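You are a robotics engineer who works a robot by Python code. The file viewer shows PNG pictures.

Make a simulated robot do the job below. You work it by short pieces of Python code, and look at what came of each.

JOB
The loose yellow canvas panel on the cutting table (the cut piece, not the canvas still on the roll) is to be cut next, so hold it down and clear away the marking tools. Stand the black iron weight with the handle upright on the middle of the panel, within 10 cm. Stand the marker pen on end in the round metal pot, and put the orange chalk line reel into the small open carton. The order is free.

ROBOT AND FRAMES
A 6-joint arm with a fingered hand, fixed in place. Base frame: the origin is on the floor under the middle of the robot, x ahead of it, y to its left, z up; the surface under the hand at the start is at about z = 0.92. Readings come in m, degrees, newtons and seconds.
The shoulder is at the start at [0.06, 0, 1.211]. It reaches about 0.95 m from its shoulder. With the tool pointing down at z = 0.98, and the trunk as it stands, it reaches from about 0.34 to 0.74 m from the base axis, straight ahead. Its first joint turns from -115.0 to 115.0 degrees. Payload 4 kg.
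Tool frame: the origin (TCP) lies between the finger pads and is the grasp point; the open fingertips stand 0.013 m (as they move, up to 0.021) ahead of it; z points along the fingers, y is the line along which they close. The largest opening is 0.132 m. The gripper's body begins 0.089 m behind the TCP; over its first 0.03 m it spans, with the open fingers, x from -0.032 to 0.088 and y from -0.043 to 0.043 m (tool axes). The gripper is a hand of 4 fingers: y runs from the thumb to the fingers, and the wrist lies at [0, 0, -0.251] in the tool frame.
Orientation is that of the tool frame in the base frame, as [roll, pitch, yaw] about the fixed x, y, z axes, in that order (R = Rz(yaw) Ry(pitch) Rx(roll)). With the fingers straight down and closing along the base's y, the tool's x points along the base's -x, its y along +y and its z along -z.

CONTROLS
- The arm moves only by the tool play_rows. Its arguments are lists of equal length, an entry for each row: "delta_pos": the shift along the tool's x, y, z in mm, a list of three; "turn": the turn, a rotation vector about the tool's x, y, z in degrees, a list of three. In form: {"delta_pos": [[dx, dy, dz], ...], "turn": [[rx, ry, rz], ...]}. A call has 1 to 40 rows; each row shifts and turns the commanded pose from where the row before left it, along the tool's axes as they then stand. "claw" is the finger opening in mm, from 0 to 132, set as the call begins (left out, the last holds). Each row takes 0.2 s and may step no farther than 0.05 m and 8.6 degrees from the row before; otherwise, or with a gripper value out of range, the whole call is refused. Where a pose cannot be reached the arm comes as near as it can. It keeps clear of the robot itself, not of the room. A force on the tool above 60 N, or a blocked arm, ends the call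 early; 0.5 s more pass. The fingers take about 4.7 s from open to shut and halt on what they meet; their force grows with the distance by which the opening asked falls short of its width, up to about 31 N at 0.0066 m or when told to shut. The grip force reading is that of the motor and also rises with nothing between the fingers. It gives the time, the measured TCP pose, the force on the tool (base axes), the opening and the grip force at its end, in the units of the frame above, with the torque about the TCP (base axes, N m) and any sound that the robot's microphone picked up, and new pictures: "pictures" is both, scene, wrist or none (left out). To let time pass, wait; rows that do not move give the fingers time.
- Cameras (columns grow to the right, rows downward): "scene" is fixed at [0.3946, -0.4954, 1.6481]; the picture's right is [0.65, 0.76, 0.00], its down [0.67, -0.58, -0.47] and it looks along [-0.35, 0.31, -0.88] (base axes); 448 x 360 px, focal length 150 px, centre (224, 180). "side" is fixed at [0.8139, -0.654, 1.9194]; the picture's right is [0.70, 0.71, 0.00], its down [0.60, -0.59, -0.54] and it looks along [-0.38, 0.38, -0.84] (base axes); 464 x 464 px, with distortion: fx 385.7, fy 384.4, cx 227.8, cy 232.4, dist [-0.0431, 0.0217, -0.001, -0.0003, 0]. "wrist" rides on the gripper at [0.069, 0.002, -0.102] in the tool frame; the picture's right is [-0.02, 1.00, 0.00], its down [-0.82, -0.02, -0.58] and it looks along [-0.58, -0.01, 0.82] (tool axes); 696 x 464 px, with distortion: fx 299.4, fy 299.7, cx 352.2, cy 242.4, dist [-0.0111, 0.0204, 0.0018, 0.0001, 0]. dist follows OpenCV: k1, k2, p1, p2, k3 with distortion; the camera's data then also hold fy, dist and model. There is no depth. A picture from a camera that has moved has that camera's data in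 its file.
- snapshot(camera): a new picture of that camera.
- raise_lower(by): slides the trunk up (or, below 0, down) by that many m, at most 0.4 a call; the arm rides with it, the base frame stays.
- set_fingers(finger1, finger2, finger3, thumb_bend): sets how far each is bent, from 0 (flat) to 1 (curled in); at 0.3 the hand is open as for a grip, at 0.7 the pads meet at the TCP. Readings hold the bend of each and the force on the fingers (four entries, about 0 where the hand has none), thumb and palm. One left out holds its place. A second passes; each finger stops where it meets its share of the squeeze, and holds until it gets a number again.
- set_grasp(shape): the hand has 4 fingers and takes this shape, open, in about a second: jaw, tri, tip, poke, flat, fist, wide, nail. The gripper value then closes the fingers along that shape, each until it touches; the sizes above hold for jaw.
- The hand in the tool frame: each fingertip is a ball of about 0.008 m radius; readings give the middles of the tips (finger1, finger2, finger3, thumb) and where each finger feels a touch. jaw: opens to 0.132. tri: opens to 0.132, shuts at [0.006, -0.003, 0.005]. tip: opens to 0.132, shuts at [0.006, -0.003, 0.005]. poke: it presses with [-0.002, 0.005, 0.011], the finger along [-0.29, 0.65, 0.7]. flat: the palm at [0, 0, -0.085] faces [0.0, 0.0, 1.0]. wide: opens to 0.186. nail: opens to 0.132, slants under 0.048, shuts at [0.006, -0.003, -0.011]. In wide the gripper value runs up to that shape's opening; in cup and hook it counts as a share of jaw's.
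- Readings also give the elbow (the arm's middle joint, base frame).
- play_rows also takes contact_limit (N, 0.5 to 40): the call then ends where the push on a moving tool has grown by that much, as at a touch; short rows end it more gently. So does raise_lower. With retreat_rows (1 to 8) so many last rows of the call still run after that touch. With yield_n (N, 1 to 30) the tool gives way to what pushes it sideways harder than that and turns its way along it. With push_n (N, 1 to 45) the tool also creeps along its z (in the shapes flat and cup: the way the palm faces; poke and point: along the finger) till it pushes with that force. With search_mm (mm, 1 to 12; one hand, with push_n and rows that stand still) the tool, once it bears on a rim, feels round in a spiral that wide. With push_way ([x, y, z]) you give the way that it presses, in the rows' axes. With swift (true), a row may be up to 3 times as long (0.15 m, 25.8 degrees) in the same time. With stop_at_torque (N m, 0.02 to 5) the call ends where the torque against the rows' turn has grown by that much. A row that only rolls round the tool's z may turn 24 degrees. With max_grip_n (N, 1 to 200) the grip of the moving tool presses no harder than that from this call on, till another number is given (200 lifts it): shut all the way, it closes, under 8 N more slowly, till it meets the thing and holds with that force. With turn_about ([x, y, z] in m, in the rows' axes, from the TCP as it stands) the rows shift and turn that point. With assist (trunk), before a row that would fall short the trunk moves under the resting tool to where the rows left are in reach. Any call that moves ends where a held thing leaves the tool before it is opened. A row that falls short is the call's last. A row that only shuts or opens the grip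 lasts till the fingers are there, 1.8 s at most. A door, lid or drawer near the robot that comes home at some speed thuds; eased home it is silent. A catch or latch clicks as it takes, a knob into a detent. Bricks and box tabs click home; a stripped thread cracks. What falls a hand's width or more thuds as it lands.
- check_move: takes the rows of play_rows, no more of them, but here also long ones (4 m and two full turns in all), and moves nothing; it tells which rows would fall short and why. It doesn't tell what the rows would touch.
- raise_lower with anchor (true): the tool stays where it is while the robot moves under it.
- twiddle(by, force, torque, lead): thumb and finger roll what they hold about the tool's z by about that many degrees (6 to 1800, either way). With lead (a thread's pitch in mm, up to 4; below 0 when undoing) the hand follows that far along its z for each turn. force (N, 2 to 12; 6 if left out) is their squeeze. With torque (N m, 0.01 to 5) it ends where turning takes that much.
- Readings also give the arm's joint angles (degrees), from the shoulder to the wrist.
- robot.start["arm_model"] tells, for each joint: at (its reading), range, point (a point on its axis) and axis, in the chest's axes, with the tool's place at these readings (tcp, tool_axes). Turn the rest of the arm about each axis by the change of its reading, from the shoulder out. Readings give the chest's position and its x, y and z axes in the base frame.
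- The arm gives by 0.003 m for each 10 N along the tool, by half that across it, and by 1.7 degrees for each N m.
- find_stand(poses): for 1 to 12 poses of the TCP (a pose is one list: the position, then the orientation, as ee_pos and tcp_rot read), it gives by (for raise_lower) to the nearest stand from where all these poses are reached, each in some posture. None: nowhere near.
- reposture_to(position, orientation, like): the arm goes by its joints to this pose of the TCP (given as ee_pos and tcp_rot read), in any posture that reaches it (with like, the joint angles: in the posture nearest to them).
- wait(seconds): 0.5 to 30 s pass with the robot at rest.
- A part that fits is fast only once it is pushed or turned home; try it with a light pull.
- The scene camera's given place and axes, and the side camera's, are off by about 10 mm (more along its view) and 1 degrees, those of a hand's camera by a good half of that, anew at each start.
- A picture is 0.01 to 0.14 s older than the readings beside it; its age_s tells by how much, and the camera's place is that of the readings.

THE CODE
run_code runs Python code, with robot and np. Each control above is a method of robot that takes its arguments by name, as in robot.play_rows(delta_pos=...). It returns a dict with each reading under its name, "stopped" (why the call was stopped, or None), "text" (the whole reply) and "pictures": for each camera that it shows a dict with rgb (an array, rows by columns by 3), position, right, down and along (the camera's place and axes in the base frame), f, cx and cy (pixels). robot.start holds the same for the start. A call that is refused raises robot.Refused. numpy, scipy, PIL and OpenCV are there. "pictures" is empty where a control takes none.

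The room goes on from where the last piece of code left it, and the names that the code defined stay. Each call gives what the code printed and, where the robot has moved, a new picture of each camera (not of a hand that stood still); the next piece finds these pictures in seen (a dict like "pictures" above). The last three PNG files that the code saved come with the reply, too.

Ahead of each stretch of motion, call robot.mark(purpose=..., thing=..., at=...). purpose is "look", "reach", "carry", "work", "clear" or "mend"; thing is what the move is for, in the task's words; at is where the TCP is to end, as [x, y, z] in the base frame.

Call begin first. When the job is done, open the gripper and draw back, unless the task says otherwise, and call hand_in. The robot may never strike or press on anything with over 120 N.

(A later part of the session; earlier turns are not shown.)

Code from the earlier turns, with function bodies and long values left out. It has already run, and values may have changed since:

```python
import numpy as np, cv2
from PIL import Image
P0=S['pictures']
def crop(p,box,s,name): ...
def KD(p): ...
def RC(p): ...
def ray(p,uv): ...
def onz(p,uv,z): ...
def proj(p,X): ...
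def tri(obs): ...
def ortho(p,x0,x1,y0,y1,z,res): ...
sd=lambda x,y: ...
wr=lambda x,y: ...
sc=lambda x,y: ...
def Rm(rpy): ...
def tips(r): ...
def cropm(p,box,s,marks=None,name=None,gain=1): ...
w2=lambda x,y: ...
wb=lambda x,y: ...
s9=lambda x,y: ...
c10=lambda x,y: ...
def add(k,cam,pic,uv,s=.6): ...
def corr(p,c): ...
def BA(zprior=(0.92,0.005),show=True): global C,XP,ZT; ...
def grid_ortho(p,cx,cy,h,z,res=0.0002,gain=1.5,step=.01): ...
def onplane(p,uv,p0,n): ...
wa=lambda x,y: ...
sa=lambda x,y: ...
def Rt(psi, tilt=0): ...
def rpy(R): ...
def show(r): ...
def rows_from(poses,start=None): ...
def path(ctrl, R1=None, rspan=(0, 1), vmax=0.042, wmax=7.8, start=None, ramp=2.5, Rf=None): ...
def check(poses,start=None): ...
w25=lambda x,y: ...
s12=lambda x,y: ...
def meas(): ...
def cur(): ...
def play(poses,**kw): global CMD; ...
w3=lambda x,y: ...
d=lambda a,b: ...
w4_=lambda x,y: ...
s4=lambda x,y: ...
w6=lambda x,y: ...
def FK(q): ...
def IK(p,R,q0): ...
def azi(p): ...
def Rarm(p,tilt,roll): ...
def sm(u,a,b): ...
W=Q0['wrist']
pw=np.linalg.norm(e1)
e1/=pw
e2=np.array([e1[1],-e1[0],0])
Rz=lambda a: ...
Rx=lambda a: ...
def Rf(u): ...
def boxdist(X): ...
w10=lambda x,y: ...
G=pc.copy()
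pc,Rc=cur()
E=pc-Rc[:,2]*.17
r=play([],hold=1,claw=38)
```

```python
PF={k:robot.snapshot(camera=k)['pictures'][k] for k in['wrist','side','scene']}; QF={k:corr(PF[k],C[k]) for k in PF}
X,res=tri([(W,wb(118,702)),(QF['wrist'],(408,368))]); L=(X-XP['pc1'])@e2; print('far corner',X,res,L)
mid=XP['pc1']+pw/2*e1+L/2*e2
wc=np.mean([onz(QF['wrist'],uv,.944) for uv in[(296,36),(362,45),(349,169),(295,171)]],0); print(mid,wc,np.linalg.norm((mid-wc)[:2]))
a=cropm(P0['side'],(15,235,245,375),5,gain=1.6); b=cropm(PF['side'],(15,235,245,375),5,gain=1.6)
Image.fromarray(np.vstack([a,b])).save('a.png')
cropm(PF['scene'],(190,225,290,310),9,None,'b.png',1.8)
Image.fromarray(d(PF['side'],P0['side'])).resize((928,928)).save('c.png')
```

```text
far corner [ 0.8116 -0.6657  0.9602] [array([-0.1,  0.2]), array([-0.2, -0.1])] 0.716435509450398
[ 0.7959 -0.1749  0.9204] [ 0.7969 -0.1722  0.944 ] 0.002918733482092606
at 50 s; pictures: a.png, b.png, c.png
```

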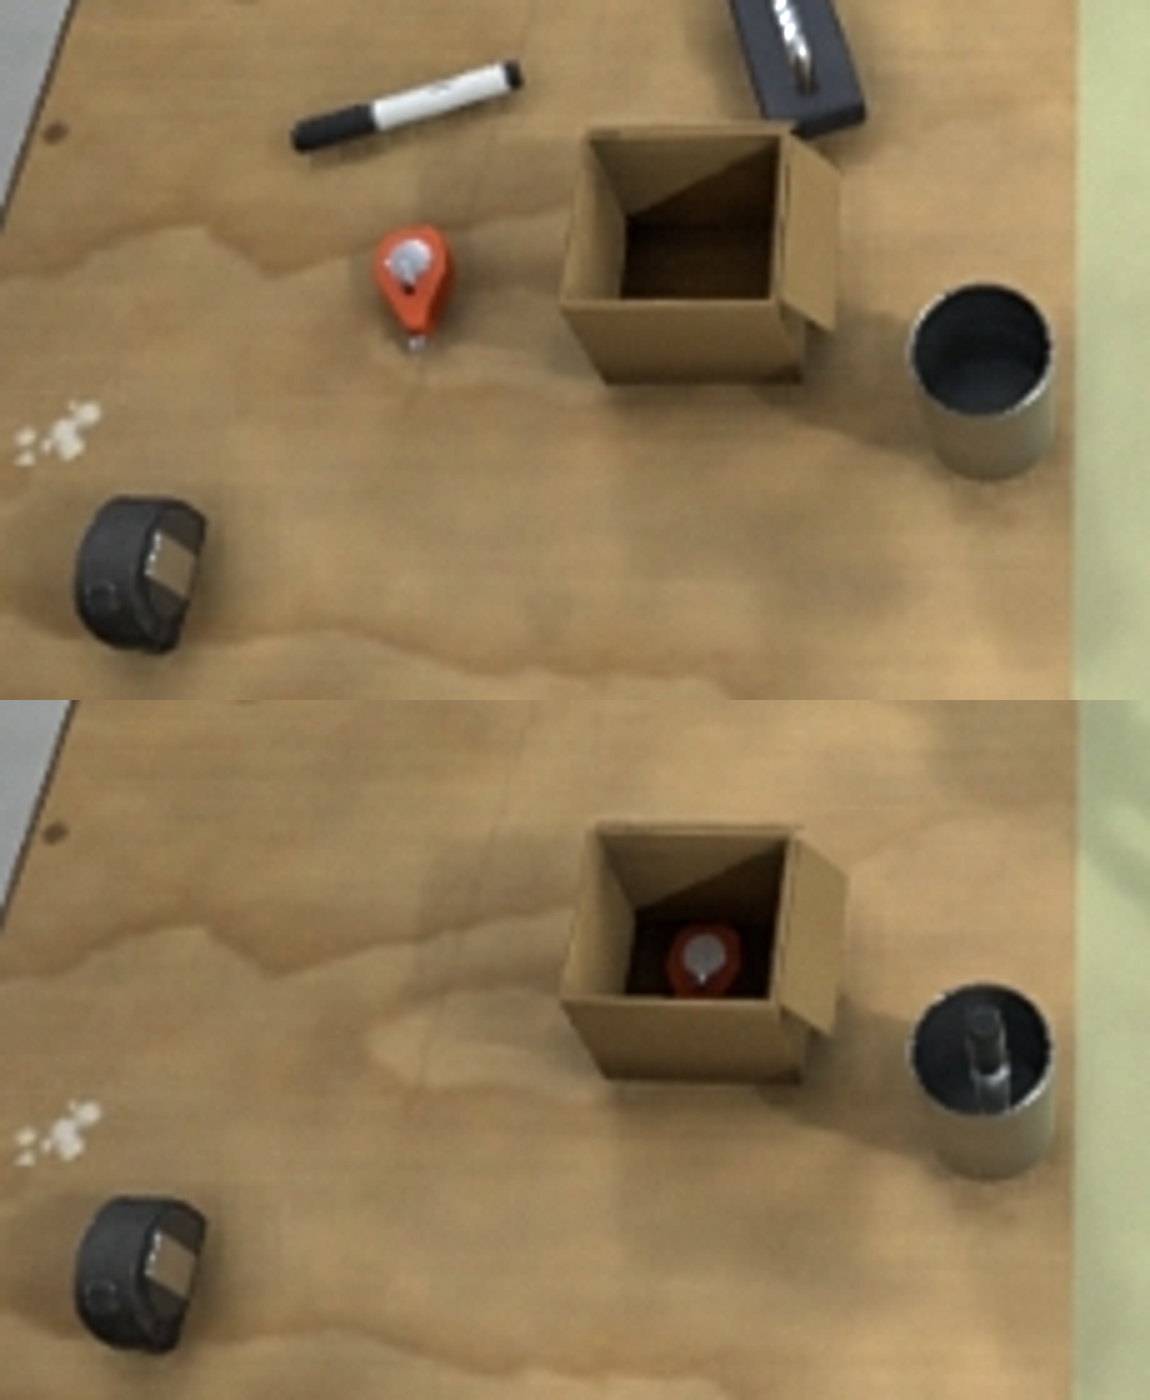

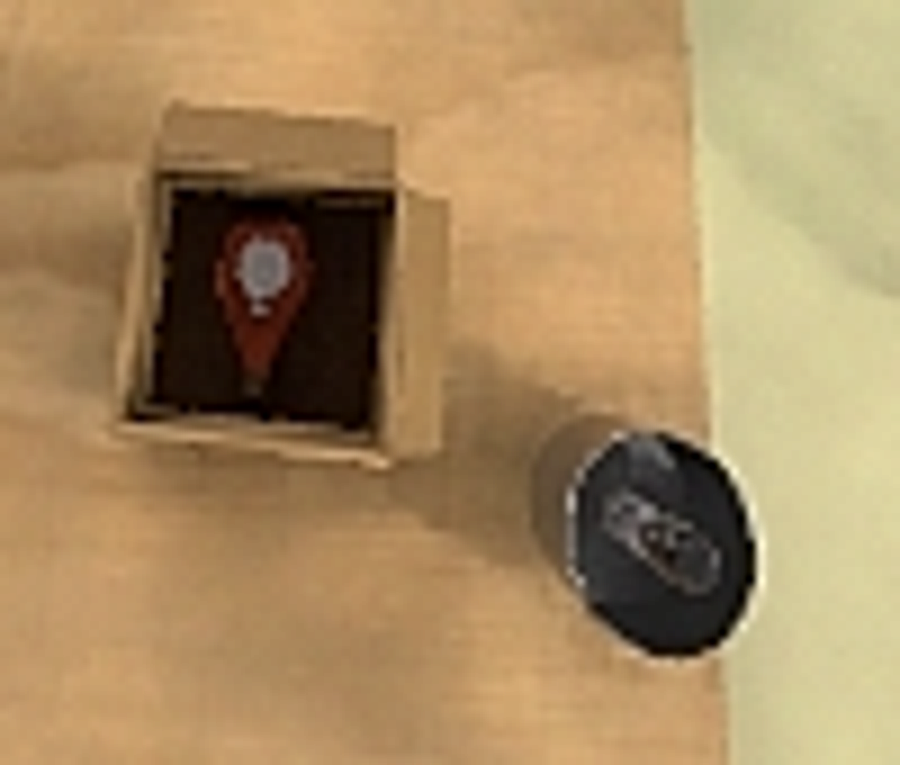

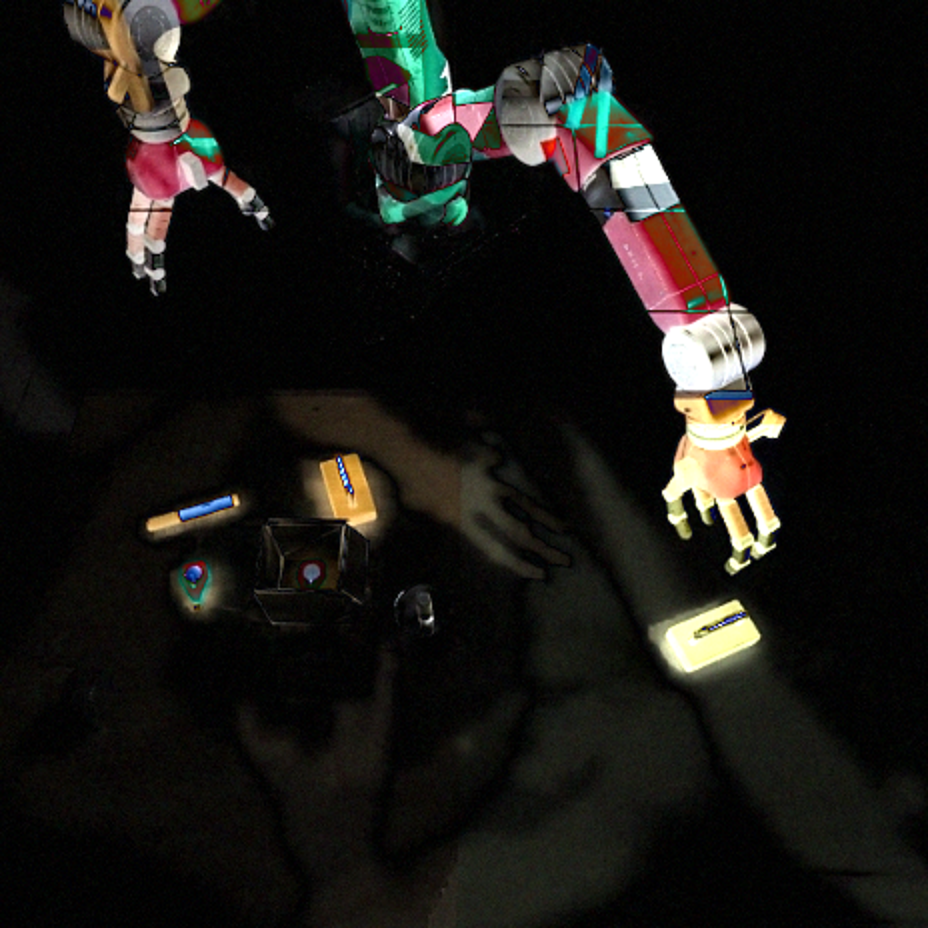

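Request:
hand_in()

```text
Handed in.
```

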